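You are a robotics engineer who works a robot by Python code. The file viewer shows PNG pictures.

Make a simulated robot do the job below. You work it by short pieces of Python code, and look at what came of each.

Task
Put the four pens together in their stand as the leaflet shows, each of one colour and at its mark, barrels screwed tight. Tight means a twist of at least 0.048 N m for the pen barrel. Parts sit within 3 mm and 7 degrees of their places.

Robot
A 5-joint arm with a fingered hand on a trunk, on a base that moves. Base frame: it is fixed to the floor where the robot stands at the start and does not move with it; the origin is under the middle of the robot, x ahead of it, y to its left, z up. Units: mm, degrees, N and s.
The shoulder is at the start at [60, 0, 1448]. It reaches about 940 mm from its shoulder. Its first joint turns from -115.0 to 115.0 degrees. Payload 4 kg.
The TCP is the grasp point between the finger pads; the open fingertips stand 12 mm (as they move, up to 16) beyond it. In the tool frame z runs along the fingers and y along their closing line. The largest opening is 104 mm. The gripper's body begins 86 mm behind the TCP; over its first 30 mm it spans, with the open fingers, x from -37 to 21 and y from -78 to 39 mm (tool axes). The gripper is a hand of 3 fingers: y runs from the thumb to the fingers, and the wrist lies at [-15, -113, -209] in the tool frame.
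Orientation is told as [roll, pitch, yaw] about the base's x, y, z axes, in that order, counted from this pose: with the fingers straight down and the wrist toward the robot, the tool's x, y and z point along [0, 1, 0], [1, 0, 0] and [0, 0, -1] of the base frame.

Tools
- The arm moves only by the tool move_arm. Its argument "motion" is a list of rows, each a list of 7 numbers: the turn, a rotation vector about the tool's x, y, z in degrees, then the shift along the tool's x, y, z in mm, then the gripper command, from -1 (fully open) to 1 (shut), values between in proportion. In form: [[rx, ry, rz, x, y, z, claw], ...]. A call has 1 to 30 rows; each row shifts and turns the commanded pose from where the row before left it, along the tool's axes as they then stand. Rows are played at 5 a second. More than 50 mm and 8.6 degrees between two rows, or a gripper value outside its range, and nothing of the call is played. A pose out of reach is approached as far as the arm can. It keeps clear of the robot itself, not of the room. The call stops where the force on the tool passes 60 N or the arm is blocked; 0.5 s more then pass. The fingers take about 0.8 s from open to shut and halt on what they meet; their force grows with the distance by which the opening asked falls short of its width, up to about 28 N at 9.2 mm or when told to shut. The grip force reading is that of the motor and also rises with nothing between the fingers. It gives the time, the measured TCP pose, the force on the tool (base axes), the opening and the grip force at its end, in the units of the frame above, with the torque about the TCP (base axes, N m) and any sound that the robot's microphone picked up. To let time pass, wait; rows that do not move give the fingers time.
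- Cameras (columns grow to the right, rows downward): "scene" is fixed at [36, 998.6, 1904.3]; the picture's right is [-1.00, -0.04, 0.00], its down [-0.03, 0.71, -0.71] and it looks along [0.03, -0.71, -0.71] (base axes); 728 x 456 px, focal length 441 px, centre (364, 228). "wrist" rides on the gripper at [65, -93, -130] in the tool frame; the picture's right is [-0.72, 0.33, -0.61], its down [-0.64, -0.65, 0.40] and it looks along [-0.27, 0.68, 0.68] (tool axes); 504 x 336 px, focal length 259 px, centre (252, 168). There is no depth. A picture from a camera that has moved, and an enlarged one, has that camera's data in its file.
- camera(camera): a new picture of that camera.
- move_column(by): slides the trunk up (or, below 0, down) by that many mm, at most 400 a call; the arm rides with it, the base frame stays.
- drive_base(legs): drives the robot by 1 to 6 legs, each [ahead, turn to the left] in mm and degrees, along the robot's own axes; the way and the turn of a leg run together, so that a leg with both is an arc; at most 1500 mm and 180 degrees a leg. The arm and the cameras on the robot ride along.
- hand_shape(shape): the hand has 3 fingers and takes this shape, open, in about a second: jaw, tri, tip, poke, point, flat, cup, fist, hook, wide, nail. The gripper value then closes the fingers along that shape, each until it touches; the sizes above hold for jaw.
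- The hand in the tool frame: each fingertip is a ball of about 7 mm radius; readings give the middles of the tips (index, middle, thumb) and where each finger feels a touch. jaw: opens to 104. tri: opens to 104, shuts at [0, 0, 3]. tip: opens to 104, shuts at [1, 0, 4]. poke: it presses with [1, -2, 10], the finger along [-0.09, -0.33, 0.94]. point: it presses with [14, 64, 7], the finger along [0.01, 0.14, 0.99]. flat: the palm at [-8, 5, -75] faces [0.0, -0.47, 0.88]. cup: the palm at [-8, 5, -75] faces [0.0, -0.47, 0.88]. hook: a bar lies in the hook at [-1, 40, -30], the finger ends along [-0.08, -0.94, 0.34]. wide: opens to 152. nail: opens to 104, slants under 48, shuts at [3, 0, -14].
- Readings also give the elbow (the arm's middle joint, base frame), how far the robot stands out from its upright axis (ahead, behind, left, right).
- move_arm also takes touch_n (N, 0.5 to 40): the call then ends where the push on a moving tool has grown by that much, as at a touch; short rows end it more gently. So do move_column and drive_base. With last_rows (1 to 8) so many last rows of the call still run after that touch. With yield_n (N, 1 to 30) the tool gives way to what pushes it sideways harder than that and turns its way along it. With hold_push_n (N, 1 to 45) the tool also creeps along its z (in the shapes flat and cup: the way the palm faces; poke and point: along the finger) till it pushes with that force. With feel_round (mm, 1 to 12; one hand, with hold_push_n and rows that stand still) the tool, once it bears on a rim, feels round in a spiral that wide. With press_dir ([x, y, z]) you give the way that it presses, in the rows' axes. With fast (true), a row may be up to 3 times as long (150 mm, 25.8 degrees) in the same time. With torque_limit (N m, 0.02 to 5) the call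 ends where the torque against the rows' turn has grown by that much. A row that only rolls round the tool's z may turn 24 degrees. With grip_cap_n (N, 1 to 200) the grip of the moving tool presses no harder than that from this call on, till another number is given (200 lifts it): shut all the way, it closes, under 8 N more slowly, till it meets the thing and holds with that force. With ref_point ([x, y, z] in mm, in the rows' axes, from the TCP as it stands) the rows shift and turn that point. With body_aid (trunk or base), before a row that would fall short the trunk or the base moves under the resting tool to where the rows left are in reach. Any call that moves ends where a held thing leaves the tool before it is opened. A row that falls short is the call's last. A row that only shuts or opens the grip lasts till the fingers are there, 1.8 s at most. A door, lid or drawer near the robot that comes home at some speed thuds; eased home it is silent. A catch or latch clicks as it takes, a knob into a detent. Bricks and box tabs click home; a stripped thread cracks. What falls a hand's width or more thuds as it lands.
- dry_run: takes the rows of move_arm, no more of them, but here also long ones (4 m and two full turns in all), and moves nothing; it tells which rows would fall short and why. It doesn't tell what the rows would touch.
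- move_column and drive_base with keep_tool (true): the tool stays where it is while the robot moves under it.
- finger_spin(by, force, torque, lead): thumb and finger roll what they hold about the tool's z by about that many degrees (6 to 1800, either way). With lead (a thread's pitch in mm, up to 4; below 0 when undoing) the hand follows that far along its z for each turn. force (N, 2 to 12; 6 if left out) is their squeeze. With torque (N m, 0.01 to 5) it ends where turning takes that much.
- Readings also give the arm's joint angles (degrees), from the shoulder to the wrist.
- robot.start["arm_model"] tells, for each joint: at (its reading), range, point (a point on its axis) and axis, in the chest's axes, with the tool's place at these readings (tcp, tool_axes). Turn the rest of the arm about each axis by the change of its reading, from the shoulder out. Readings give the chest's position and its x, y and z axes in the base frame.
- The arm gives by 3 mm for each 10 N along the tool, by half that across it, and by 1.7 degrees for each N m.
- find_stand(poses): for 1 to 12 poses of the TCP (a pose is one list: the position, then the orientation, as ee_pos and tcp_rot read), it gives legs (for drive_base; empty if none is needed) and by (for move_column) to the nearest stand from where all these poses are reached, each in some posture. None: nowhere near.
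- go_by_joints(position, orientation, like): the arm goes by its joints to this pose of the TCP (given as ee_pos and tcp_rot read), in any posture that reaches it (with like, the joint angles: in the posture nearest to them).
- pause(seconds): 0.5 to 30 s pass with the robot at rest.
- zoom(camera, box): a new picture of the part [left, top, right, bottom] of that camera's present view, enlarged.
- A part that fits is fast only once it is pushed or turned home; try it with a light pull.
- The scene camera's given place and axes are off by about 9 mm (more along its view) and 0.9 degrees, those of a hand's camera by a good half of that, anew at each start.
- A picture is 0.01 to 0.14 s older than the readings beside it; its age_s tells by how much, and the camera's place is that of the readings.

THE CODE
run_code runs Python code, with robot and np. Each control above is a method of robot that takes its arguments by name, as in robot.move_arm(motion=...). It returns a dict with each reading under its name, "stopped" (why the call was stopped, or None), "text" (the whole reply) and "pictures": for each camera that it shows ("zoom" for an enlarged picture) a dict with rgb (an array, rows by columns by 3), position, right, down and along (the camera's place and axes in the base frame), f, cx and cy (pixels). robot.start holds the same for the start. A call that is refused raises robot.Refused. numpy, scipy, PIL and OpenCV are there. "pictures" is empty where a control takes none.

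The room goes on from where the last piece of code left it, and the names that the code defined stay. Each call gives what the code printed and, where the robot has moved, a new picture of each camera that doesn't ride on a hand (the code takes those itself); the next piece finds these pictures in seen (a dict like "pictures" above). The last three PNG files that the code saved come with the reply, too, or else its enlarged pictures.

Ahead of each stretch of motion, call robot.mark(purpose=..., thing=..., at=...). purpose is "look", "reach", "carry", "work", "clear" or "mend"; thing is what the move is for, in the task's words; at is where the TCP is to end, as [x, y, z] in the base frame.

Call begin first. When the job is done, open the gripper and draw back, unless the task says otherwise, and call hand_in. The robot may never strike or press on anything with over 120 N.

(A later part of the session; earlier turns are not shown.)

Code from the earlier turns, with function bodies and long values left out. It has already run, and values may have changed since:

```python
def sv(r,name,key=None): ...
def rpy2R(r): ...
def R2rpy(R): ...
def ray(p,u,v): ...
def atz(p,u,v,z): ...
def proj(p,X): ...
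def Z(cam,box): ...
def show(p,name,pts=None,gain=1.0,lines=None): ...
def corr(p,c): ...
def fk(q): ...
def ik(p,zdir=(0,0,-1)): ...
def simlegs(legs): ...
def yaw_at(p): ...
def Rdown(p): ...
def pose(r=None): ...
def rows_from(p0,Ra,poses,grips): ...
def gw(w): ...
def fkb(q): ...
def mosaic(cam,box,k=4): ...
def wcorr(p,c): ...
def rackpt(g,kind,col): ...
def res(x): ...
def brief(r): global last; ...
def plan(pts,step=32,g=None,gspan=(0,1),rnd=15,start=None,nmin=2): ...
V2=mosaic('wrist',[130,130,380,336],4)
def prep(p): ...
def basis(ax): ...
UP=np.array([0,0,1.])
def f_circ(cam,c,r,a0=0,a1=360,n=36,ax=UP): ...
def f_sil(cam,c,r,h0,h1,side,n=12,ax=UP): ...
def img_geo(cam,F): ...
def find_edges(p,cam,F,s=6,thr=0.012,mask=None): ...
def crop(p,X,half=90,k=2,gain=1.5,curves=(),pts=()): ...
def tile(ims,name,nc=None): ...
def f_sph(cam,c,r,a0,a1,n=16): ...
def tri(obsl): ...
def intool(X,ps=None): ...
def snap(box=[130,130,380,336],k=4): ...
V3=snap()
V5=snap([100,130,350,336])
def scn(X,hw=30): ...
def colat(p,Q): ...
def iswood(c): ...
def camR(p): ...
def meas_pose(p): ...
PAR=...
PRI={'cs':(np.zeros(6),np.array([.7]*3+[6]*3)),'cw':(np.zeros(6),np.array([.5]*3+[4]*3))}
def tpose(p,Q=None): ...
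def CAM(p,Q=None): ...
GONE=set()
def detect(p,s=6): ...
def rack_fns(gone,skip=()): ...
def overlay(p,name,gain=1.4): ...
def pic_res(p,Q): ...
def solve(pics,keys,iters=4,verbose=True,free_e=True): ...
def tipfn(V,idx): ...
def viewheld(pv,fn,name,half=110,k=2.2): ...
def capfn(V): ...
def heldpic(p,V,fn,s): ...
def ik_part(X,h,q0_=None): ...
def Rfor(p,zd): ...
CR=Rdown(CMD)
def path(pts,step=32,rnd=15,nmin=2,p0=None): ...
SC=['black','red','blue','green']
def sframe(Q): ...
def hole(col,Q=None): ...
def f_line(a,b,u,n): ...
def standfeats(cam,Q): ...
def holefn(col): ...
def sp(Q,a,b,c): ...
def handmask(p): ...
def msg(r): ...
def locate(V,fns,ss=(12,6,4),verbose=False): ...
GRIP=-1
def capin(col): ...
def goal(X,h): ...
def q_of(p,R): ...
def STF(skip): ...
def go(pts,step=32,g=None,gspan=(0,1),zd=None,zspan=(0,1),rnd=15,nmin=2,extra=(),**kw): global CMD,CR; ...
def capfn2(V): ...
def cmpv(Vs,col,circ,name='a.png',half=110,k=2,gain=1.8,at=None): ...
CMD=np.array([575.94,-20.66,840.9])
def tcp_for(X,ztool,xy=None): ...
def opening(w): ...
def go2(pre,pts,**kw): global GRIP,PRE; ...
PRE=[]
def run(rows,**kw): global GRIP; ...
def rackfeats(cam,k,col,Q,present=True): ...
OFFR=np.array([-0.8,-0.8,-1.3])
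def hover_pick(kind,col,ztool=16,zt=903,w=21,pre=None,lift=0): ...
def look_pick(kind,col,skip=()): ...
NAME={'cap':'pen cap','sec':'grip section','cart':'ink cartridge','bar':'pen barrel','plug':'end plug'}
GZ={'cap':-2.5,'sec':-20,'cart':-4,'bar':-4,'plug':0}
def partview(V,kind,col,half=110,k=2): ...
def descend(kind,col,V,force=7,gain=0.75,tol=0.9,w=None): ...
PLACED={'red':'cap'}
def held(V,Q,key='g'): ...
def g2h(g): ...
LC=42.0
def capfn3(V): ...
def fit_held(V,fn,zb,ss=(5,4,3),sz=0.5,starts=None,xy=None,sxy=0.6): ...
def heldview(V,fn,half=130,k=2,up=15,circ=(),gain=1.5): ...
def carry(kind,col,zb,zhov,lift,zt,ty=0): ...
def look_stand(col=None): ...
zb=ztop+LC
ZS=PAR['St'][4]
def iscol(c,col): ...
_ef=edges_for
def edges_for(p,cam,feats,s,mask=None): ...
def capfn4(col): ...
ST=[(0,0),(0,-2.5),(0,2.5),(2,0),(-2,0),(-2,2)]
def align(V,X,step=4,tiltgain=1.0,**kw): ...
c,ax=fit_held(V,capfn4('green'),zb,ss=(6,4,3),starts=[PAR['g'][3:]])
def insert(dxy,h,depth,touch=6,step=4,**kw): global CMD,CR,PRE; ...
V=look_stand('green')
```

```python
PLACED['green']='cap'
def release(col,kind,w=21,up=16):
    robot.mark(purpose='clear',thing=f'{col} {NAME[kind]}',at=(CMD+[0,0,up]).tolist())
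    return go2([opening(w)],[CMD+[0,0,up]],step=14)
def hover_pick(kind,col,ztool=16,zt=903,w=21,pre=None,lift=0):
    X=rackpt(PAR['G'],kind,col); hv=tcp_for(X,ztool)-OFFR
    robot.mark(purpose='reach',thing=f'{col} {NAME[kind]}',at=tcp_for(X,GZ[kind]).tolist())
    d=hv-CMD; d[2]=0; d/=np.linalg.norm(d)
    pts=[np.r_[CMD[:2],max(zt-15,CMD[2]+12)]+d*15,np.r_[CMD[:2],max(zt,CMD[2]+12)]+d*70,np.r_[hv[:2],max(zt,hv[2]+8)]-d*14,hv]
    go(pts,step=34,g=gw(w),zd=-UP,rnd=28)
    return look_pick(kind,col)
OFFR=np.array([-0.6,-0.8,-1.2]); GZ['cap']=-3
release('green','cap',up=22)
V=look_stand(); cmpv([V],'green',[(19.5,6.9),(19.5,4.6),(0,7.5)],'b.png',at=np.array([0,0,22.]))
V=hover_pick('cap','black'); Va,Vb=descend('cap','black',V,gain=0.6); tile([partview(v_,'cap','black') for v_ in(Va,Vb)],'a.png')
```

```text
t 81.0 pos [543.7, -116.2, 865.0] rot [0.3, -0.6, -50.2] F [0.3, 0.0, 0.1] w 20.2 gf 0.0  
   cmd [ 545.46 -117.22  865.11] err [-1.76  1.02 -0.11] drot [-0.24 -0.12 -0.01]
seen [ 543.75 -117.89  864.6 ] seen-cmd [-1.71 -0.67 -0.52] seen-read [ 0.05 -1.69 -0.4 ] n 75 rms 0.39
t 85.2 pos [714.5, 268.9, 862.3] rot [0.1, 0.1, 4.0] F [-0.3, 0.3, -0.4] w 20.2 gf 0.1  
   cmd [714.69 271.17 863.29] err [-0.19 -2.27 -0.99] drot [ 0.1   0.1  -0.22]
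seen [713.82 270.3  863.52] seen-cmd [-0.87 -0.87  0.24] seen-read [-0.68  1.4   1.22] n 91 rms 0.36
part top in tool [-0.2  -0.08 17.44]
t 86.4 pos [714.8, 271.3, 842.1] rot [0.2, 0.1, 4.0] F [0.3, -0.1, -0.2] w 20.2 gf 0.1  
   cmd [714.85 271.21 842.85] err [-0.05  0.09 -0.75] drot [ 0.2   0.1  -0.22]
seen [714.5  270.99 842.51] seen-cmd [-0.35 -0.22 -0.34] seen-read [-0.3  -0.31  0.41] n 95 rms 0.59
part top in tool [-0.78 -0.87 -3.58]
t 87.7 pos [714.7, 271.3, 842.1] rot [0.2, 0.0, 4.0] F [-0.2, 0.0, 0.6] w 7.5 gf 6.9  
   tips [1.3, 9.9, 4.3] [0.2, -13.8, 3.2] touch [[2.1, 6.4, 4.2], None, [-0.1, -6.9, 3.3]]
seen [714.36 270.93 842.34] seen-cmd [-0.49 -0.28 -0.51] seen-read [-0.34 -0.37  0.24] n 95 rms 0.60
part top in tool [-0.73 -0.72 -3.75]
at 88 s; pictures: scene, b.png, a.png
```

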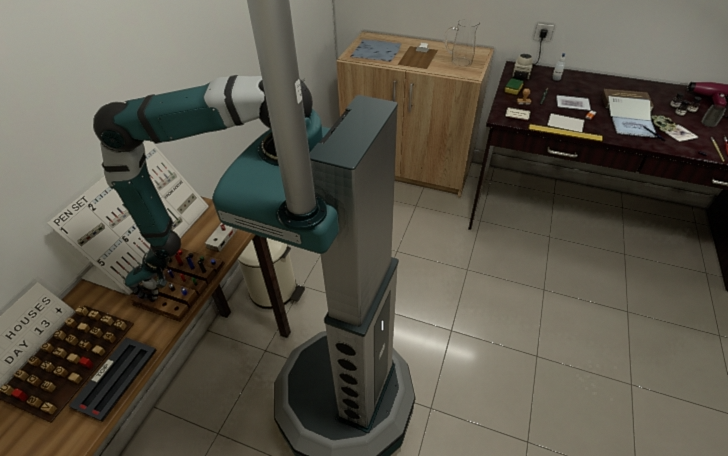

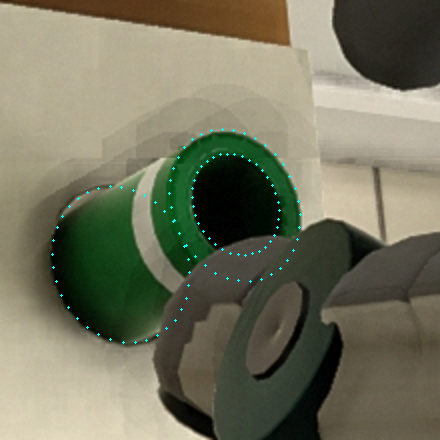

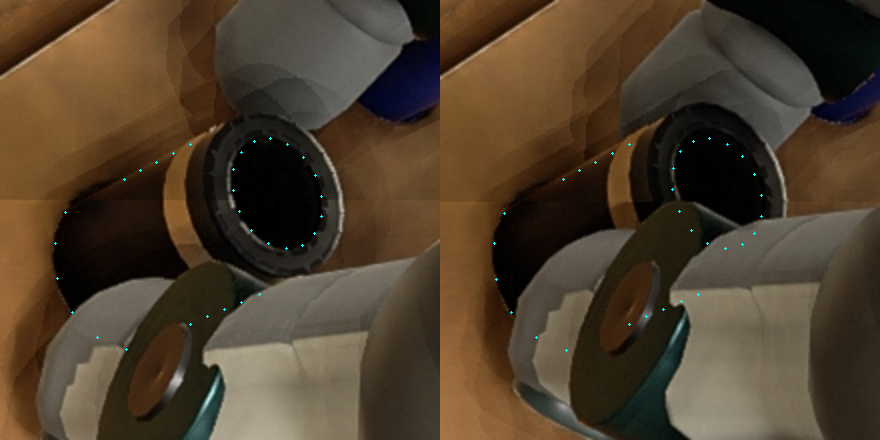

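```python
LC=41.8; ztop=intool(rackpt(PAR['G'],'cap','black'),tpose(Vb))[2]; zb=ztop+LC
OFFS=np.array([-0.6,-0.4,-0.8]); PIN=np.array([0.,-0.5])
V=carry('cap','black',zb,ZS+5,26,929)
c,ax=fit_held(V,capfn4('black'),zb,ss=(7,5,3),starts=ST); print('end - hole',c-hole('black'))
tile([heldview(V,capfn4('black'),circ=[(hole('black'),7.5)],gain=2)],'a.png')
```

```text
t 88.7 pos [715.0, 272.3, 868.3] rot [0.2, 0.0, 4.0] F [-0.1, -0.9, 0.2] w 6.9 gf 6.9  
   cmd [714.85 271.21 868.85] err [ 0.15  1.09 -0.55] drot [ 0.2   0.   -0.22]
t 92.0 pos [591.6, 26.4, 870.3] rot [0.0, 0.4, -30.7] F [-0.1, -0.5, -0.2] w 7.1 gf 7.1  
   cmd [592.13  25.98 871.4 ] err [-0.53  0.42 -1.1 ] drot [0.  0.4 0.1]
   tips [1.3, 9.9, 4.3] [0.2, -13.8, 3.2] touch [[1.7, 6.7, 4.2], None, [1.2, -7.1, 3.3]]
seen [591.17  25.08 871.6 ] seen-cmd [-0.96 -0.89  0.2 ] seen-read [-0.43 -1.32  1.3 ] n 100 rms 0.13
held [-0.09 -0.05 37.86  0.61  2.35] score 23.6/28 end in tool [-0.46 -1.46 37.86] axis [ 2.58 -0.79]
end - hole [-1.59 -0.33  6.2 ]
at 92 s; pictures: scene, a.png
```

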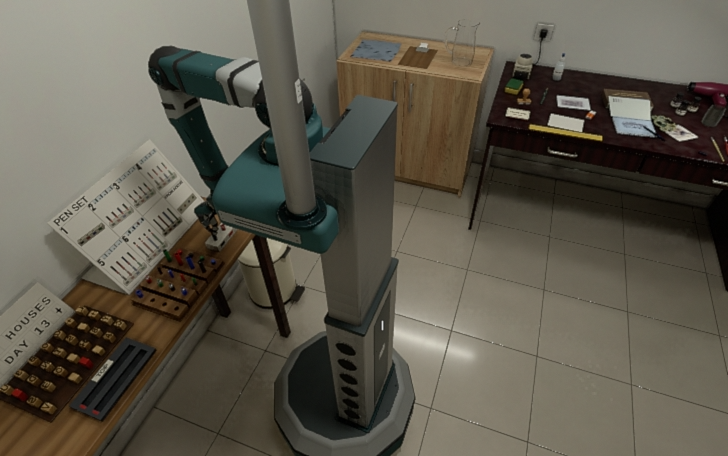

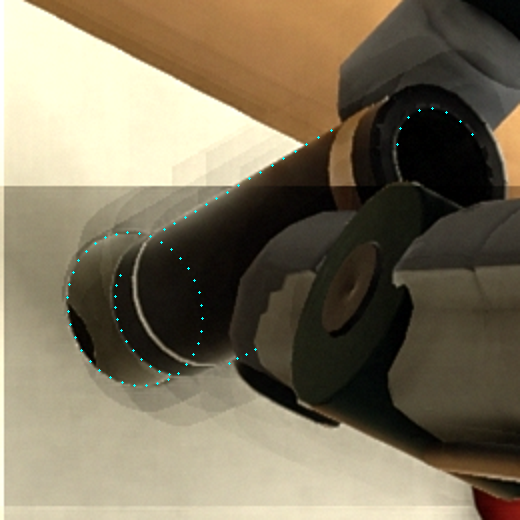

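```python
def place(V,X,depth,touch=6,step=5,tiltgain=0.8,blend=0.4,above=1.8,**kw):
    """X: centre of the mouth; align the held end over it, then go straight down by depth"""
    global CMD,CR,PRE
    t,R=tpose(V); h=g2h(PAR['g']); h[3:]*=tiltgain; pt,Rt=ik_part(np.array(X,float)+[0,0,above],h)
    off=(t-CMD); off[:2]=off[:2]*(1-blend)+OFFS[:2]*blend; p1=pt-off; poses=[]
    for a,b in((.6,.3),(1,.7),(1,1)):
        z=CR[:,2]+(Rt[:,2]-CR[:,2])*a; p=CMD+(p1-CMD)*[a,a,b]; poses.append((p,Rfor(p,z/np.linalg.norm(z))))
    PRE=rows_from(CMD,CR,poses,[GRIP]*3); CMD,CR=poses[-1]
    try: r=go([p1-[0,0,above+depth]],step=step,touch_n=touch,**kw)
    finally: PRE=[]
    print('   tips',r['fingertips'][0],r['fingertips'][2],'touch',r.get('touch'),[l for l in r['text'].split('\n') if 'sound' in l or 'hear' in l]); return r
r=place(V,hole('black'),21.6+5.5)
V=look_stand('black'); print(intool(hole('black')+[0,0,19.5],tpose(V)))
cmpv([V],'black',[(19.5,6.9),(19.5,4.6),(0,7.5)],gain=2.2)
```

```text
t 94.8 pos [591.6, 27.2, 843.0] rot [0.4, -2.1, -31.2] F [0.5, 0.3, 1.7] w 7.4 gf 6.5 STOP stopped in row 11: the force on the tool changed by as much as was asked; the commanded pose now lies on the row's line, as far along as the tool got
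   cmd [592.17  26.53 843.  ] err [-0.57  0.67  0.  ] drot [-0.08 -0.22  0.21]
   tips [1.3, 9.9, 4.3] [0.2, -13.8, 3.2] touch [[0.9, 5.8, 3.6], None, [0.6, -6.7, 3.4]] []
seen [591.16  26.56 842.8 ] seen-cmd [-1.01  0.03 -0.2 ] seen-read [-0.44 -0.64 -0.2 ] n 103 rms 0.19
[-0.62  0.48 -4.24]
at 95 s; pictures: scene, a.png
```

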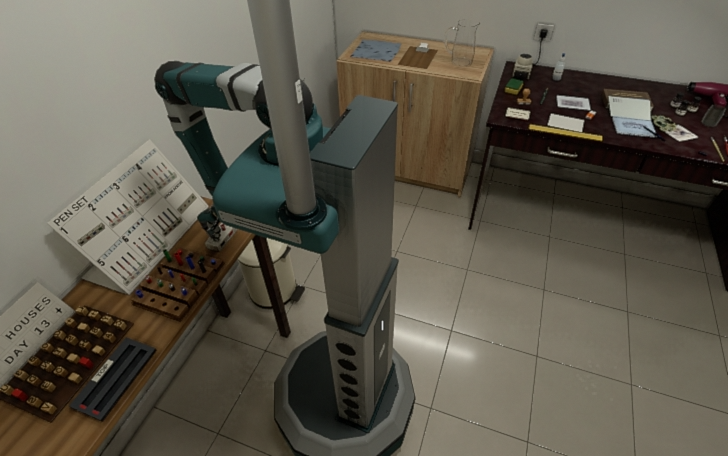

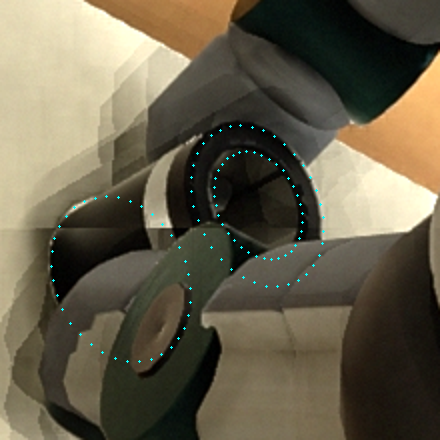

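```python
def run(rows,**kw):
    global GRIP
    al=PRE+rows; t=robot.dry_run(motion=al)['text'].split('\n')[0]
    if not t.startswith('every row'): raise RuntimeError(t)
    r=brief(robot.move_arm(motion=al,**kw)); GRIP=rows[-1][6]; return r
PLACED['black']='cap'
release('black','cap',up=22)
V=look_stand(); cmpv([V],'black',[(19.5,6.9),(19.5,4.6),(0,7.5)],'b.png',at=np.array([0,0,22.]))
OFFR=np.array([-0.6,-0.6,-0.5])
V=hover_pick('cap','blue'); Va,Vb=descend('cap','blue',V,gain=0.6); tile([partview(v_,'cap','blue') for v_ in(Va,Vb)],'a.png')
```

```text
t 96.6 pos [592.5, 26.5, 863.4] rot [0.4, -2.1, -31.2] F [-0.4, 0.0, -0.1] w 22.7 gf 0.1  
   cmd [592.17  26.53 865.  ] err [ 0.33 -0.03 -1.6 ] drot [-0.08 -0.22  0.21]
seen [591.35  26.6  864.04] seen-cmd [-0.82  0.07 -0.96] seen-read [-1.15  0.1   0.64] n 91 rms 0.16
t 99.7 pos [754.5, 257.8, 861.4] rot [0.1, 0.1, 2.4] F [0.3, -0.4, 0.4] w 22.7 gf 0.1  
   cmd [755.74 257.46 862.59] err [-1.24  0.34 -1.19] drot [0.1  0.1  0.01]
seen [754.96 257.23 861.95] seen-cmd [-0.78 -0.23 -0.63] seen-read [ 0.46 -0.57  0.55] n 91 rms 0.39
part top in tool [-0.4  -0.26 15.87]
t 100.7 pos [756.0, 257.1, 842.2] rot [0.0, 0.1, 2.4] F [-0.1, 0.0, 0.8] w 22.7 gf 0.1  
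   cmd [755.85 257.24 843.72] err [ 0.15 -0.14 -1.52] drot [0.   0.1  0.04]
seen [754.95 256.12 842.48] seen-cmd [-0.89 -1.11 -1.24] seen-read [-1.05 -0.98  0.28] n 81 rms 0.54
part top in tool [ 0.73 -0.29 -3.6 ]
t 102.0 pos [755.9, 257.4, 842.4] rot [0.0, 0.1, 2.4] F [0.1, 0.7, -0.6] w 9.4 gf 6.5  
   tips [1.1, 11.7, 4.2] [-0.5, -10.9, 2.6] touch [[0.6, 6.9, 3.7], None, [-0.4, -6.4, 3.0]]
seen [754.8  256.42 842.68] seen-cmd [-1.04 -0.81 -1.04] seen-read [-1.1  -0.98  0.28] n 78 rms 0.53
part top in tool [ 0.42 -0.15 -3.4 ]
at 102 s; pictures: scene, b.png, a.png
```

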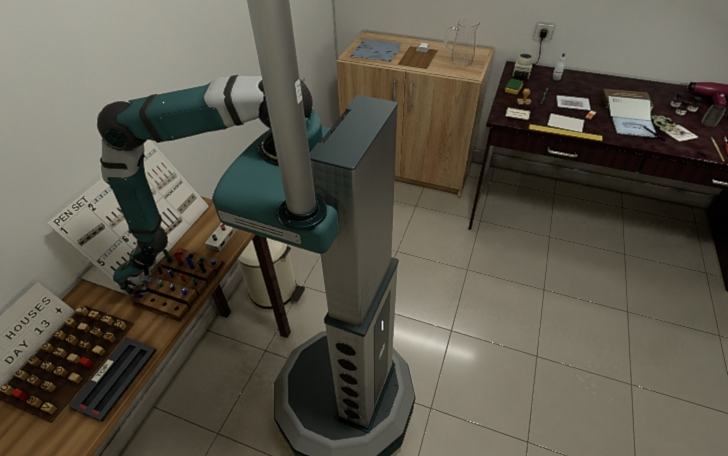

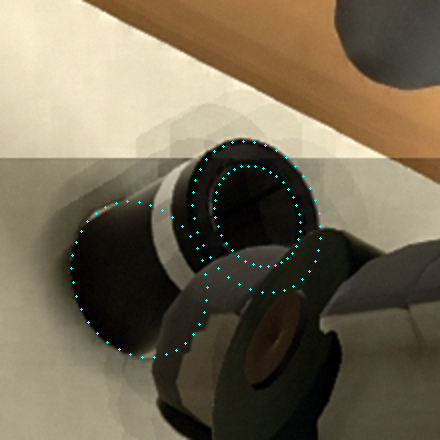

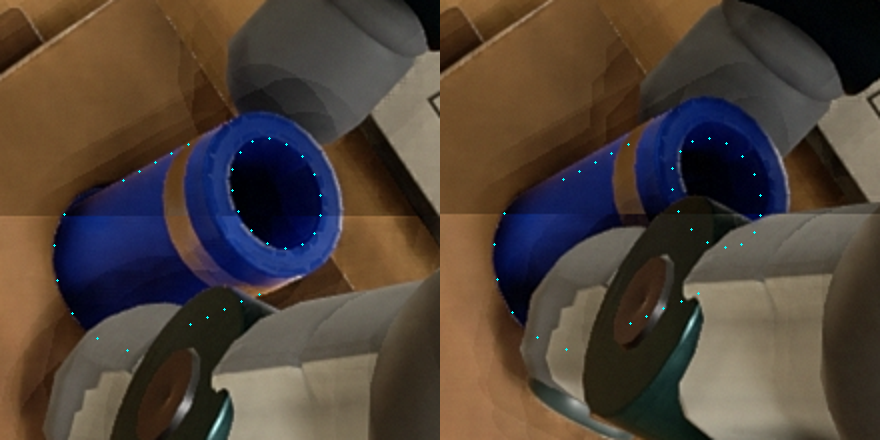

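```python
ztop=intool(rackpt(PAR['G'],'cap','blue'),tpose(Vb))[2]; zb=ztop+LC
OFFS=np.array([-0.9,-0.3,-0.7])
V=carry('cap','blue',zb,ZS+5,26,929,ty=1.5)
c,ax=fit_held(V,capfn4('blue'),zb,ss=(7,5,3),starts=ST,xy=[0.4,0.3]); print('end - hole',c-hole('blue'))
tile([heldview(V,capfn4('blue'),circ=[(hole('blue'),7.5)],gain=2)],'a.png')
```

```text
t 103.0 pos [754.2, 257.6, 868.3] rot [0.1, 0.0, 2.4] F [0.0, -0.7, -0.3] w 9.3 gf 7.0  
   cmd [755.85 257.24 869.72] err [-1.65  0.36 -1.42] drot [0.1  0.   0.04]
t 107.0 pos [559.8, -68.6, 871.3] rot [0.1, -1.4, -44.0] F [0.6, -0.3, -1.2] w 9.3 gf 6.8  
   cmd [561.3  -69.24 871.66] err [-1.5   0.64 -0.36] drot [ 0.1   0.1  -0.31]
   tips [1.1, 11.7, 4.2] [0.5, -11.0, 2.8] touch [[1.5, 7.1, 4.1], None, [0.9, -4.8, 2.3]]
seen [559.48 -69.54 870.42] seen-cmd [-1.82 -0.3  -1.24] seen-read [-0.32 -0.94 -0.88] n 67 rms 0.26
held [ 1.21  1.43 38.02 -1.11  2.48] score 20.7/26 end in tool [ 1.88 -0.06 38.02] axis [-0.14 -1.66]
end - hole [1.4  0.54 4.87]
at 107 s; pictures: scene, a.png
```

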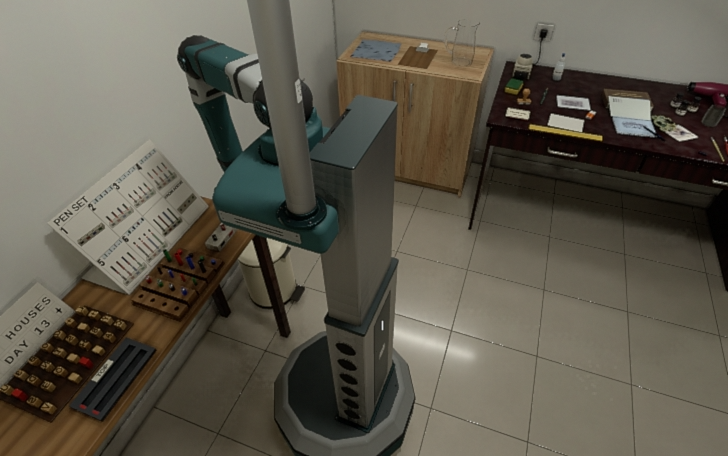

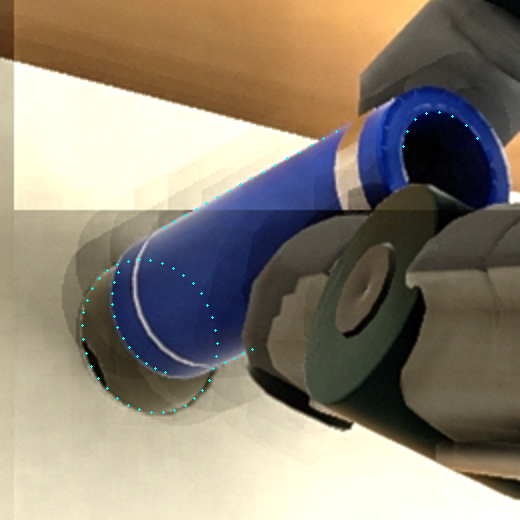

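```python
r=place(V,hole('blue'),21.6+5.5)
V=look_stand('blue'); print(intool(hole('blue')+[0,0,19.5],tpose(V)))
cmpv([V],'blue',[(19.5,6.9),(19.5,4.6),(0,7.5)],gain=2)
```

```text
t 109.9 pos [558.6, -69.9, 841.8] rot [-0.8, -2.2, -42.8] F [-0.2, 0.0, 2.6] w 9.3 gf 6.9 STOP stopped in row 11: the force on the tool changed by as much as was asked; the commanded pose now lies on the row's line, as far along as the tool got
   cmd [559.77 -69.05 841.8 ] err [-1.17 -0.85  0.  ] drot [ 0.1  -0.22 -0.24]
   tips [1.1, 11.7, 4.2] [0.5, -11.0, 2.8] touch [[1.0, 6.9, 3.9], None, [0.3, -5.9, 3.9]] []
seen [558.82 -69.92 842.92] seen-cmd [-0.95 -0.87  1.12] seen-read [ 0.22 -0.02  1.12] n 67 rms 0.22
[ 1.32  0.66 -4.11]
at 110 s; pictures: scene, a.png
```

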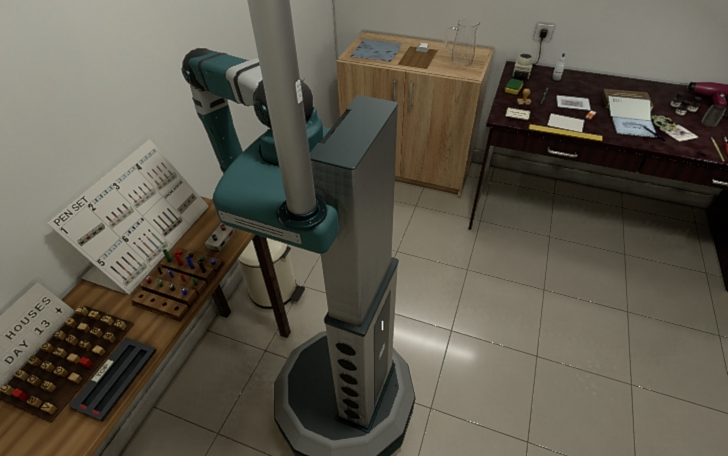

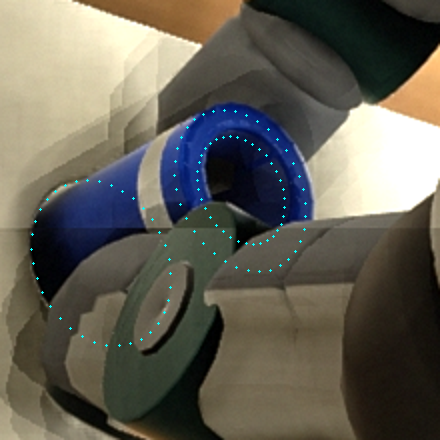

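```python
PLACED['blue']='cap'
release('blue','cap',up=22)
V=look_stand(); cam=CAM(V)
show(V,'b.png',gain=1.3,lines=[proj(cam,f_circ(cam,hole(c)+[0,0,19.55],4.6,0,359)[0]) for c in SC])
ims=[]
for p,col in[(V2,'blue'),(V3,'blue'),(V5,'blue')]:
    cam=CAM(p); c=rackpt(PAR['G'],'sec',col)
    ims.append(crop(p,proj(cam,c-[0,0,16]),100,2,1.6,curves=[proj(cam,f_circ(cam,c+[0,0,h],r_,n=30)[0]) for h,r_ in[(-8.5,4.6),(-16.2,6.66),(-32.2,6.66)]]))
tile(ims,'a.png')
```

```text
t 111.7 pos [557.8, -69.4, 865.3] rot [-0.8, -2.2, -42.8] F [1.0, -0.6, 1.0] w 21.5 gf 0.0  
   cmd [559.77 -69.05 863.8 ] err [-1.97 -0.35  1.5 ] drot [ 0.1  -0.22 -0.24]
seen [558.55 -69.6  865.3 ] seen-cmd [-1.22 -0.55  1.5 ] seen-read [ 0.75 -0.2   0.  ] n 52 rms 0.29
at 112 s; pictures: scene, b.png, a.png
```

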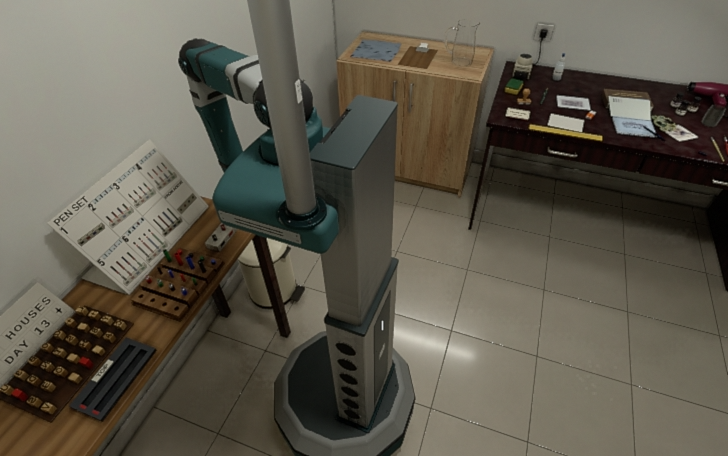

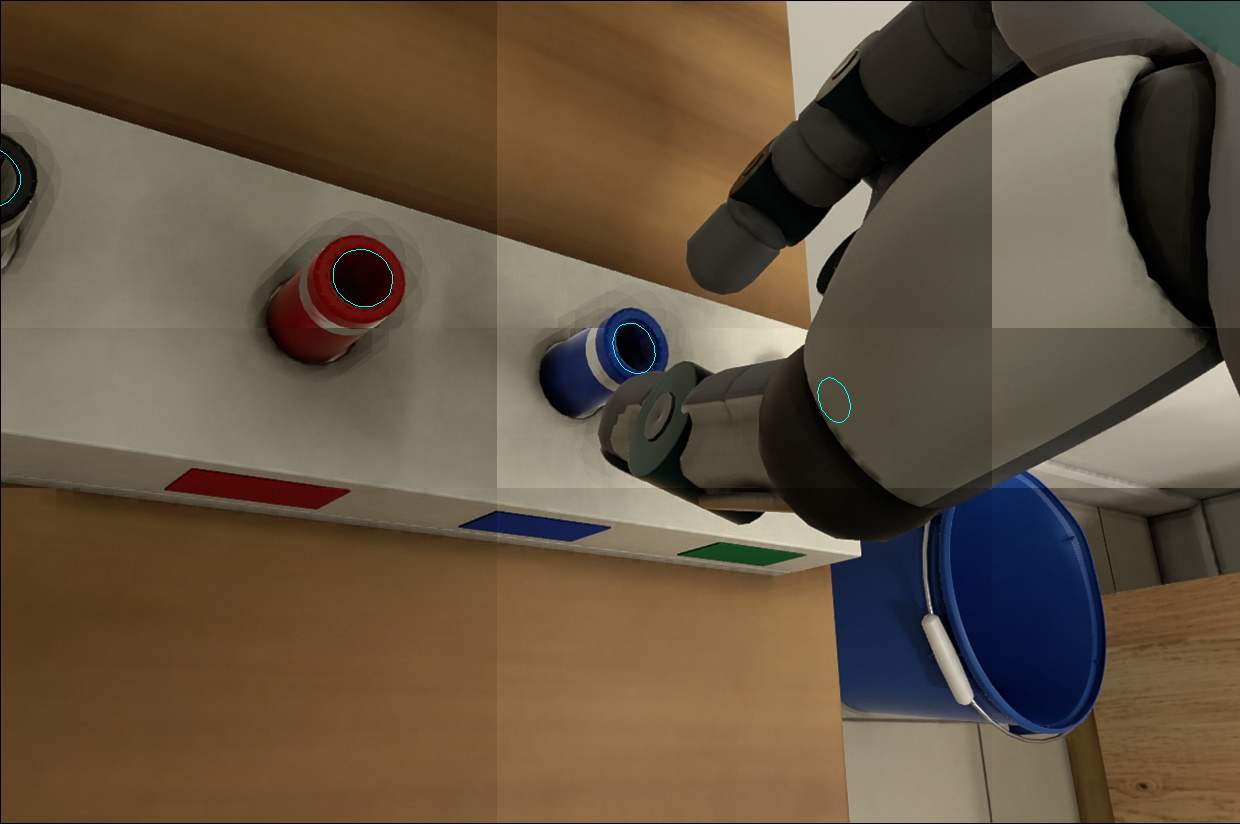

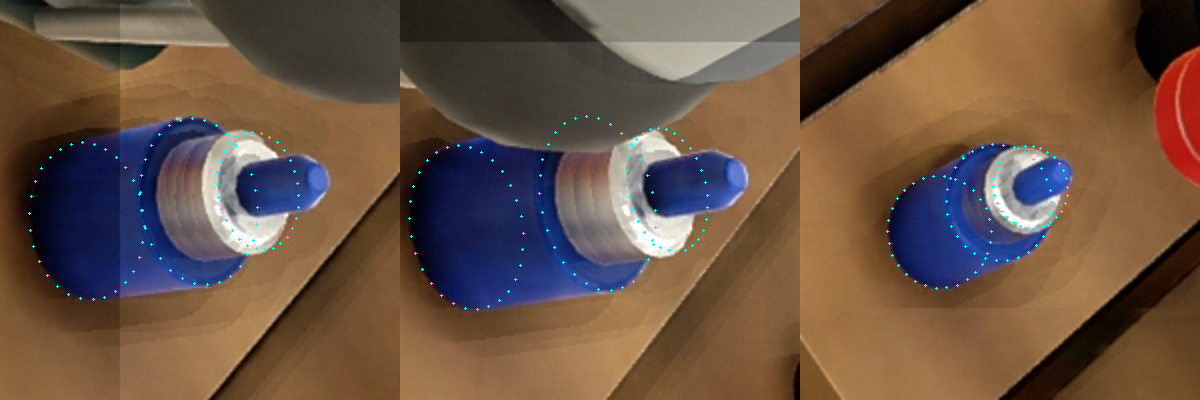

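```python
HC=19.55
def penfn(col):
    def fn(cam,Q):
        c=hole(col,Q); st=PLACED.get(col); F=[(col,f_sil(cam,c,6.9,3,12,s,5)) for s in(1,-1)]
        if st=='cap': F.append(('in',f_circ(cam,c+[0,0,HC],Q['cap'][1],n=20)))
        else: F+=[(col,f_sil(cam,c,6.66,HC+2,HC+14,s,5)) for s in(1,-1)]
        return F
    return fn
def standfeats2(cam,Q):
    o,n,t=sframe(Q); fr,bk,en=Q['Sd'][:3]; Lh=3*Q['St'][3]
    return [('white',f_line(o+t*(Lh+en)-n*(fr-3),o+t*(Lh+en)+n*(bk-3),t,8))]
def STF(skip): return [standfeats]+[holefn(c) for c in SC if c not in skip and c not in PLACED]+[penfn(c) for c in PLACED if c not in skip]
def look_stand(col=None):
    V=snap([50,130,380,336]); locate(V,STF([col]),ss=(14,7,4)); return V
GZ['sec']=-18.2; OFFR=np.array([-0.7,-0.7,0.8])
V=hover_pick('sec','blue',ztool=4); Va,Vb=descend('sec','blue',V,gain=0.6); tile([partview(v_,'sec','blue',130) for v_ in(Va,Vb)],'a.png')
```

```text
t 115.2 pos [619.1, 253.4, 871.1] rot [0.0, 0.1, 2.6] F [-0.8, 0.2, -0.2] w 21.5 gf 0.1  
   cmd [618.5  252.72 871.2 ] err [ 0.6   0.68 -0.1 ] drot [0.   0.1  0.07]
seen [617.93 252.7  871.3 ] seen-cmd [-0.58 -0.02  0.1 ] seen-read [-1.17 -0.7   0.2 ] n 191 rms 0.34
part top in tool [-0.68 -0.65  3.3 ]
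t 116.2 pos [617.5, 253.2, 850.1] rot [0.0, 0.1, 2.6] F [0.9, 0.2, 0.8] w 21.5 gf 0.0  
   cmd [618.43 252.31 849.71] err [-0.93  0.89  0.39] drot [-0.    0.1   0.13]
seen [617.51 252.18 850.76] seen-cmd [-0.92 -0.13  1.05] seen-read [ 0.01 -1.02  0.66] n 136 rms 0.37
part top in tool [ -0.14  -0.25 -17.24]
t 117.5 pos [617.5, 253.1, 850.2] rot [0.0, 0.0, 2.6] F [0.0, -0.1, 0.5] w 8.6 gf 7.1  
   tips [1.5, 11.6, 3.6] [0.4, -11.6, 2.9] touch [[1.1, 6.7, 3.6], None, [0.3, -5.7, 3.0]]
seen [617.43 252.13 850.69] seen-cmd [-1.   -0.18  0.98] seen-read [-0.07 -0.97  0.49] n 151 rms 0.41
part top in tool [ -0.09  -0.14 -17.32]
at 118 s; pictures: scene, a.png
```

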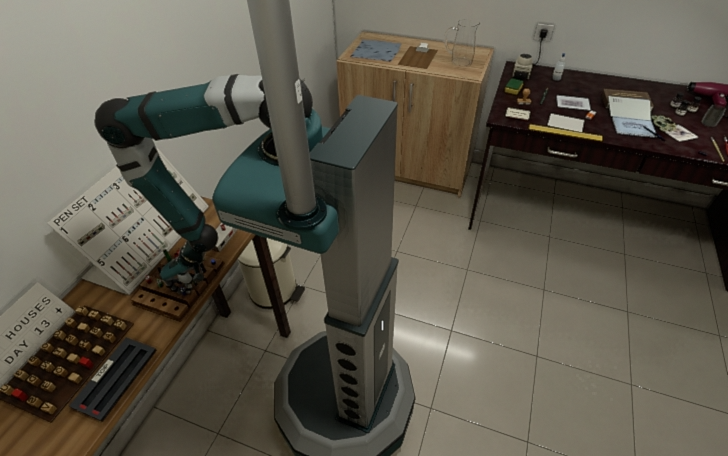

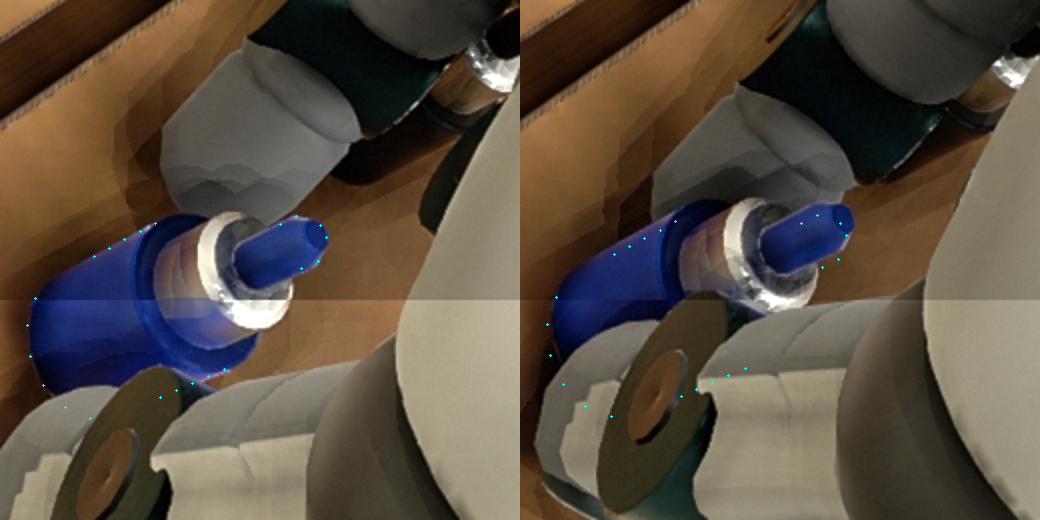

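```python
zt_sec=intool(rackpt(PAR['G'],'sec','blue'),tpose(Vb))[2]
robot.mark(purpose='carry',thing='blue grip section',at=(hole('blue')+[0,0,35]).tolist())
r=go([CMD+[0,0,52]],step=16); GONE.add(('sec','blue'))
V=snap([70,130,380,336]); locate(V,rack_fns(GONE,[('sec','blue')]),ss=(14,7,4)); Hs=scn(tpose(V)[0]+[0,0,-12],22)
t,R=tpose(V); ims=[]
for p in (V,Hs):
    cam=CAM(p); c=t+R@[0.3,0.5,zt_sec+32.2]
    ims.append(crop(p,proj(cam,c),150 if p is V else 200,2 if p is V else 1.5,1.6,curves=[proj(cam,f_circ(cam,c-[0,0,h],r_,n=30)[0]) for h,r_ in[(0,6.66),(10,4.3),(20,2),(30,1)]]))
tile(ims,'a.png')
```

```text
t 118.9 pos [617.3, 251.4, 903.3] rot [0.0, 0.0, 2.6] F [0.2, 0.3, 0.0] w 8.7 gf 7.4  
   cmd [618.43 252.31 901.71] err [-1.13 -0.91  1.59] drot [-0.    0.    0.13]
seen [617.1  252.4  902.76] seen-cmd [-1.33  0.09  1.06] seen-read [-0.2   1.   -0.54] n 238 rms 0.33
at 119 s; pictures: scene, a.png
```

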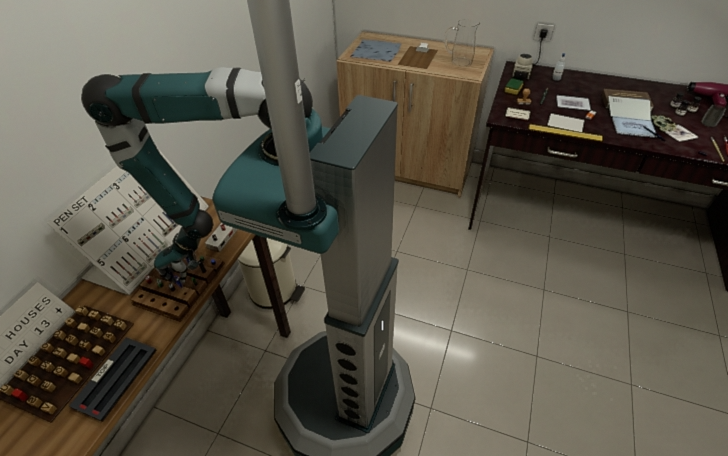

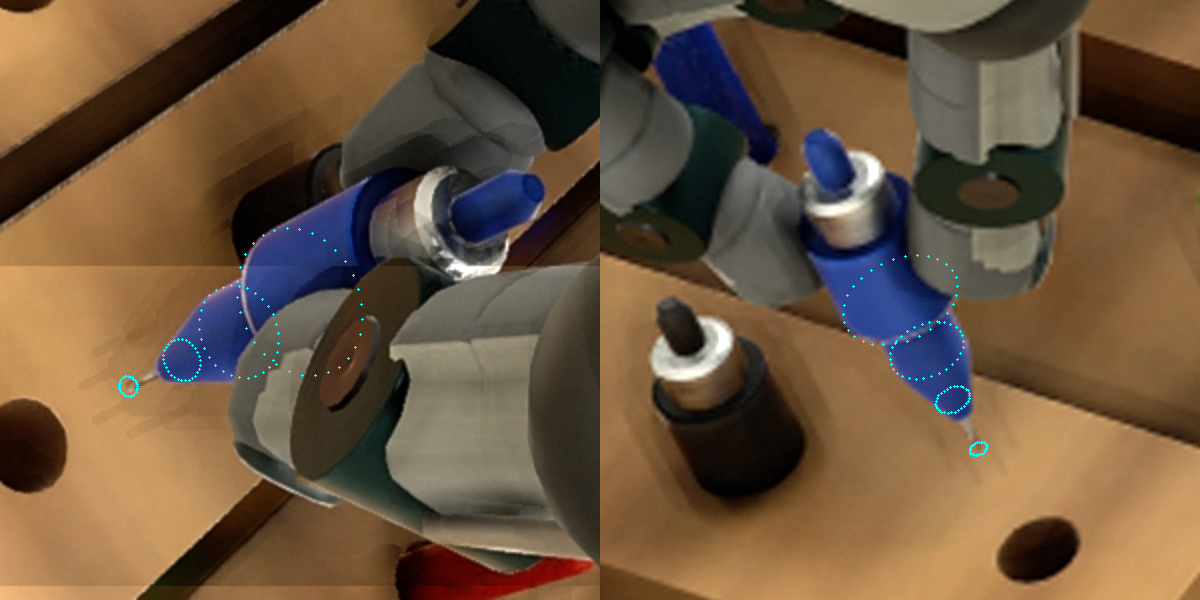

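```python
PAR['sn']=np.array([4.2,21.5,2.1,32.2]); PRI['sn']=(PAR['sn'].copy(),np.array([.3,1.5,.2,.3]))
def secfn(col):
  def mk(V):
    def fn(cam,Q):
        c,ax=held(V,Q); a=Q['sn']
        return [(col,f_sil(cam,c,6.66,1,12,-1,8,ax)),(col,f_sil(cam,c,a[0],-8,-6,-1,3,ax)),(col,f_circ(cam,c-ax*a[1],1.5,-80,80,6,ax)),
                (col,f_sil(cam,c,a[2],26.5,29.5,1,4,ax)),(col,f_sil(cam,c,a[2],26.5,29.5,-1,4,ax)),(col,f_circ(cam,c+ax*a[3],1.2,150,210,3,ax))]
    return fn
  return mk
zb=zt_sec+32.2; PAR['g']=np.array([0.3,0.6,zb,0,0.]); PRI['g']=(PAR['g'].copy(),np.array([.7,.7,.5,3,3]))
for s_ in(8,5,3):
    qs=[heldpic(V,V,secfn('blue'),s_),heldpic(Hs,V,secfn('blue'),s_)]; solve(qs,['g','sn'],4,s_==3,free_e=False)
tile([heldview(V,secfn('blue'),up=0)],'b.png')
def carry(kind,col,zb,zhov,lift,zt,ty=0,tx=0,xy=None,zover=None):
    GONE.add((kind,col)); h=g2h(np.r_[[0.3,0.3] if xy is None else xy,zb,tx,ty]); pt,Rt=ik_part(np.r_[hole(col)[:2],zhov],h); hv=pt-OFFS
    robot.mark(purpose='carry',thing=f'{col} {NAME[kind]}',at=pt.tolist())
    d=hv-CMD; d[2]=0; L=np.linalg.norm(d); d/=L; pts=[]
    if lift: go([CMD+[0,0,lift]],step=16)
    zo=max(zt-12,hv[2]+12) if zover is None else zover
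    pts=[np.r_[CMD[:2],max(zt,CMD[2]+3)]+d*14,np.r_[hv[:2],zo]-d*min(30,L*.3),hv]
    r=go(pts,step=34,zd=Rt[:,2],rnd=20); print('   tips',r['fingertips'][0],r['fingertips'][2],'touch',r.get('touch'))
    return look_stand(col)
OFFS=np.array([-1.1,-0.3,0.9])
V=carry('sec','blue',zb,ZS+HC+30,0,932,zover=912)
c,ax=fit_held(V,secfn('blue'),zb,ss=(7,5,3),starts=ST,xy=[0.3,0.5]); print('end - mouth',c-hole('blue')-[0,0,HC])
tile([heldview(V,secfn('blue'),up=-3,circ=[(hole('blue')+[0,0,HC],4.6)],gain=1.6,half=140)],'a.png')
```

```text
n 42 rms 0.54
  g [ 0.45  0.35 15.08  0.07  0.02] +- [0.09 0.09 0.28 0.29 0.29]
  sn [ 4.08 21.54  2.05 32.13] +- [0.1  0.45 0.04 0.26]
t 122.1 pos [558.4, -66.8, 891.7] rot [0.0, -0.1, -43.6] F [-0.5, -1.2, 0.0] w 8.8 gf 6.5  
   cmd [560.78 -68.97 891.08] err [-2.38  2.17  0.62] drot [-0.   -0.1   0.11]
   tips [0.4, 11.6, 3.7] [0.4, -11.6, 2.9] touch [[1.2, 6.8, 3.6], None, [-0.1, -6.2, 2.8]]
seen [558.86 -67.76 891.2 ] seen-cmd [-1.93  1.21  0.12] seen-read [ 0.46 -0.96 -0.5 ] n 77 rms 0.32
held [ 0.67  0.42 15.04 -0.59  0.94] score 20.3/23 end in tool [ 0.79  0.23 15.04] axis [ 0.14 -1.03]
end - mouth [-0.51  1.9  29.07]
at 122 s; pictures: scene, b.png, a.png
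```

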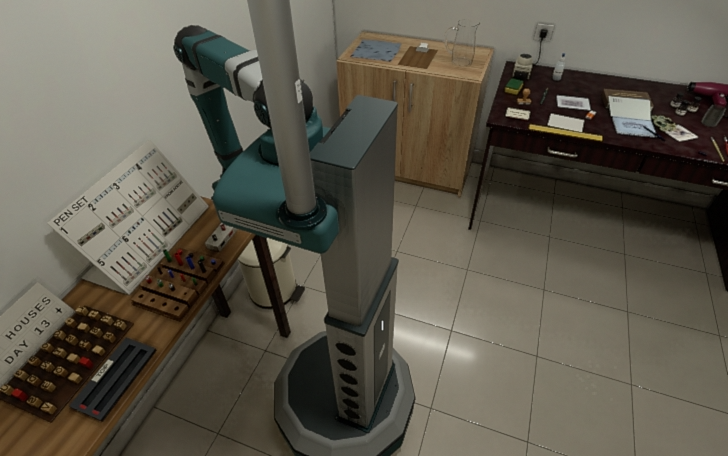

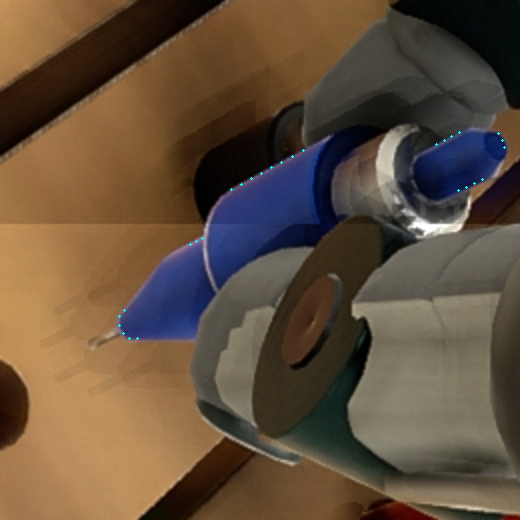

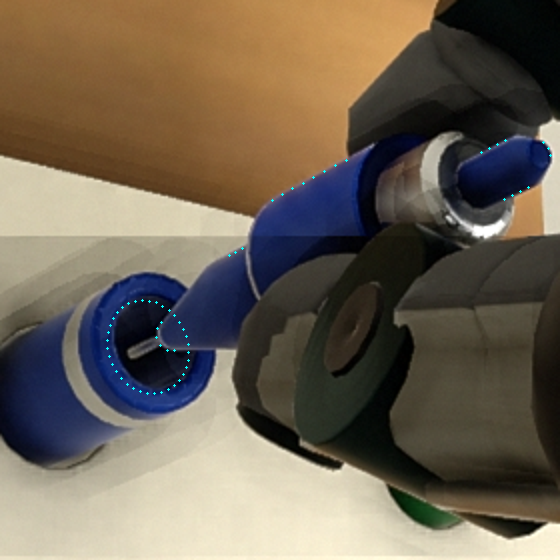

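```python
r=place(V,hole('blue')+[0,0,HC],5,touch=5,above=21,blend=0.5,tiltgain=0.5,grip_cap_n=10)
V=look_stand('blue'); c,ax=fit_held(V,secfn('blue'),zb,ss=(7,5,3),starts=ST,xy=[0.5,0.4],sz=1.0); print('end - mouth',c-hole('blue')-[0,0,HC])
tile([heldview(V,secfn('blue'),up=3,circ=[(hole('blue')+[0,0,HC],6.9)],gain=1.6,half=140)],'a.png')
```

```text
t 125.0 pos [560.3, -69.7, 861.5] rot [-0.3, -0.5, -43.4] F [-1.1, -0.5, 2.0] w 8.7 gf 9.6 STOP stopped in row 11: the force on the tool changed by as much as was asked; the commanded pose now lies on the row's line, as far along as the tool got
   cmd [560.88 -69.99 861.5 ] err [-0.58  0.29  0.  ] drot [-0.01 -0.03 -0.02]
   tips [1.4, 12.5, 3.3] [1.9, -10.7, 3.4] touch [[1.1, 7.4, 3.9], None, [1.2, -6.2, 3.3]] ['heard: snap']
seen [559.58 -70.8  861.01] seen-cmd [-1.29 -0.81 -0.49] seen-read [-0.72 -1.1  -0.49] n 87 rms 0.37
held [ 1.09  0.83 14.12  0.19  1.24] score 13.4/16 end in tool [ 1.06  0.6  14.12] axis [ 0.76 -0.18]
end - mouth [ 0.71 -1.32 -0.2 ]
at 125 s; pictures: scene, a.png
```

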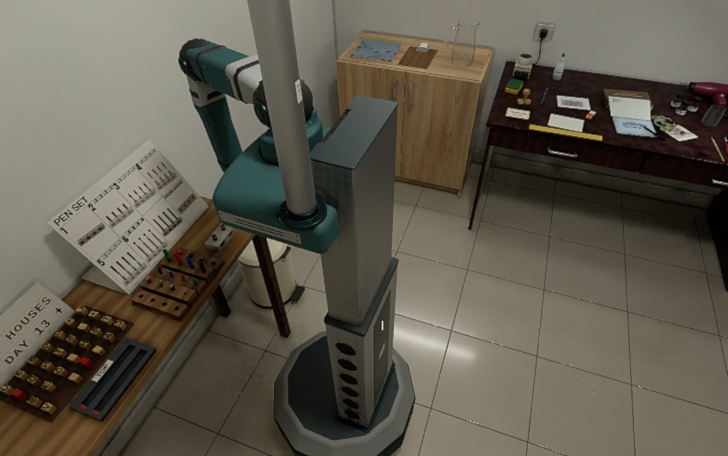

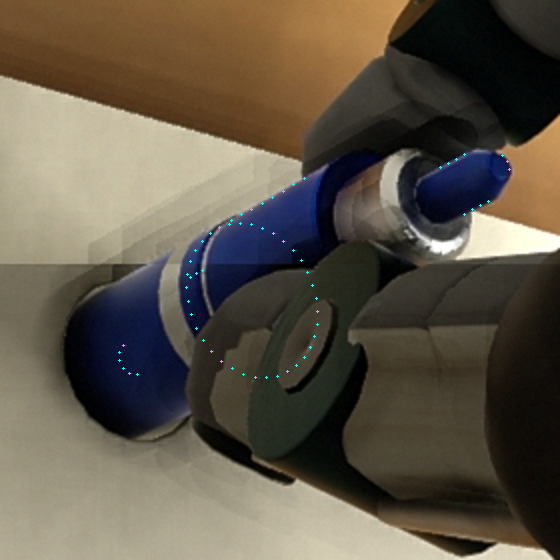

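```python
robot.mark(purpose='work',thing='blue grip section',at=(CMD+[0,0,3]).tolist())
Vp=V
r=go([CMD+[0,0,5]],step=1.8,touch_n=3); msg(r)
V=look_stand('blue'); cmpv([Vp,V],'blue',[(19.55,6.9),(0,7.5),(HC+32.1,1.2)],half=140,at=np.array([0,0,8.]))
```

```text
t 126.0 pos [560.2, -70.2, 865.2] rot [-0.5, -0.6, -43.3] F [-0.7, 0.2, 0.1] w 7.9 gf 9.5  
   cmd [560.88 -69.99 866.5 ] err [-0.68 -0.21 -1.3 ] drot [-0.21 -0.13  0.08]
    torque: [-0.04, -0.01, -0.02] | fingertips: [[1.4, 12.5, 3.3], [-8.2, -1.9, -58.9], [1.9, -10.7, 3.4]] | touch: [[1.4, 7.3, 4.1], -, [0.5, -6.2, 3.4]]
seen [559.83 -70.79 864.87] seen-cmd [-1.04 -0.8  -1.63] seen-read [-0.37 -0.59 -0.33] n 86 rms 0.34
at 126 s; pictures: scene, a.png
```

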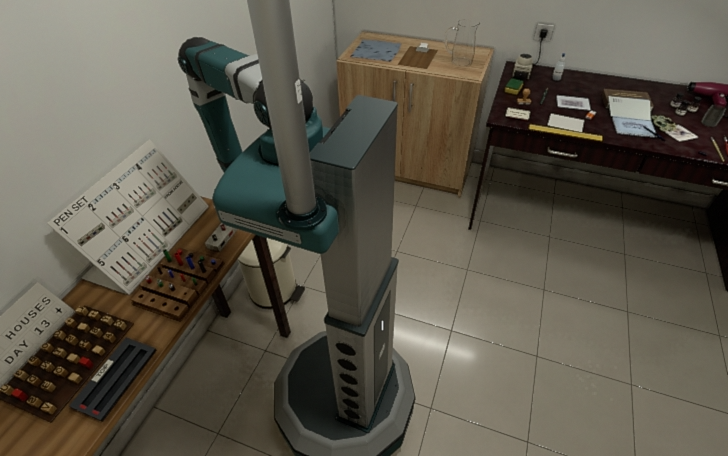

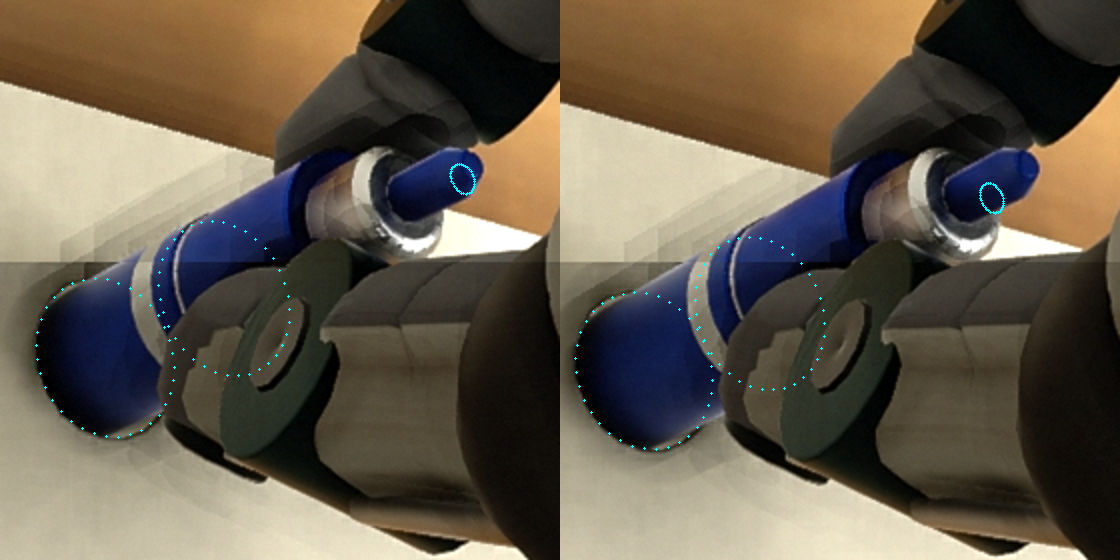

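```python
r=go([CMD+[-0.5,0.9,-3],CMD+[-0.5,0.9,-8]],step=3,rnd=1,touch_n=4); PLACED['blue']='sec'
release('blue','sec',up=34)
V=look_stand()
PAR['pl']=np.zeros(3); PRI['pl']=(np.zeros(3),np.array([2,2,.4]))
def secstand(col):
    def fn(cam,Q):
        l=Q['pl']; ax=np.array([np.radians(l[0]),np.radians(l[1]),1]); ax/=np.linalg.norm(ax); c=hole(col,Q)+[0,0,-21.6+l[2]]+ax*(21.6+HC); a=Q['sn']
        return [(col,f_sil(cam,c,6.66,2,14,s,6,ax)) for s in(1,-1)]+[(col,f_sil(cam,c,6.9,-15,-7,s,4,ax)) for s in(1,-1)]+[(col,f_sil(cam,c,a[2],26.5,29.5,s,4,ax)) for s in(1,-1)]+[(col,f_circ(cam,c+ax*a[3],1.2,150,210,3,ax))]
    return fn
def lean(V,col,fn=secstand,ss=(8,5,3),ztop=HC+32.1):
    PAR['pl']=np.zeros(3)
    for s_ in ss: q=heldpic(V,V,lambda V:fn(col),s_); solve([q],['pl'],3,False,free_e=False)
    l=PAR['pl']; top=np.r_[np.radians(l[:2])*(21.6+ztop),l[2]]; print(col,'lean',l,'top offset',top,'n',len(pic_res(q,PAR))); return top
def penview(V,col,fn,z=25,half=140,k=2,gain=1.6):
    cam=CAM(V); return crop(V,proj(cam,hole(col)+[0,0,z]),half,k,gain,curves=[proj(cam,F[0]) for _,F in fn(col)(cam,PAR)])
lean(V,'blue'); tile([penview(V,'blue',secstand)],'a.png')
```

```text
t 127.5 pos [558.9, -69.1, 860.9] rot [-0.5, -0.6, -43.3] F [0.2, 0.5, 2.3] w 7.9 gf 10.3 STOP stopped in row 4: the force on the tool changed by as much as was asked; the commanded pose now lies on the row's line, as far along as the tool got
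   cmd [560.38 -69.09 860.9 ] err [-1.48 -0.01  0.  ] drot [-0.21 -0.13  0.04]
t 129.5 pos [559.1, -68.7, 894.4] rot [-0.3, -0.5, -43.4] F [0.1, 0.8, 0.2] w 21.2 gf 0.0  
   cmd [560.38 -69.09 894.9 ] err [-1.28  0.39 -0.5 ] drot [-0.01 -0.03 -0.06]
seen [558.79 -69.87 894.55] seen-cmd [-1.59 -0.78 -0.35] seen-read [-0.31 -1.17  0.15] n 72 rms 0.26
blue lean [-0.44  0.86 -0.13] top offset [-0.57  1.1  -0.13] n 13
at 130 s; pictures: scene, a.png
```

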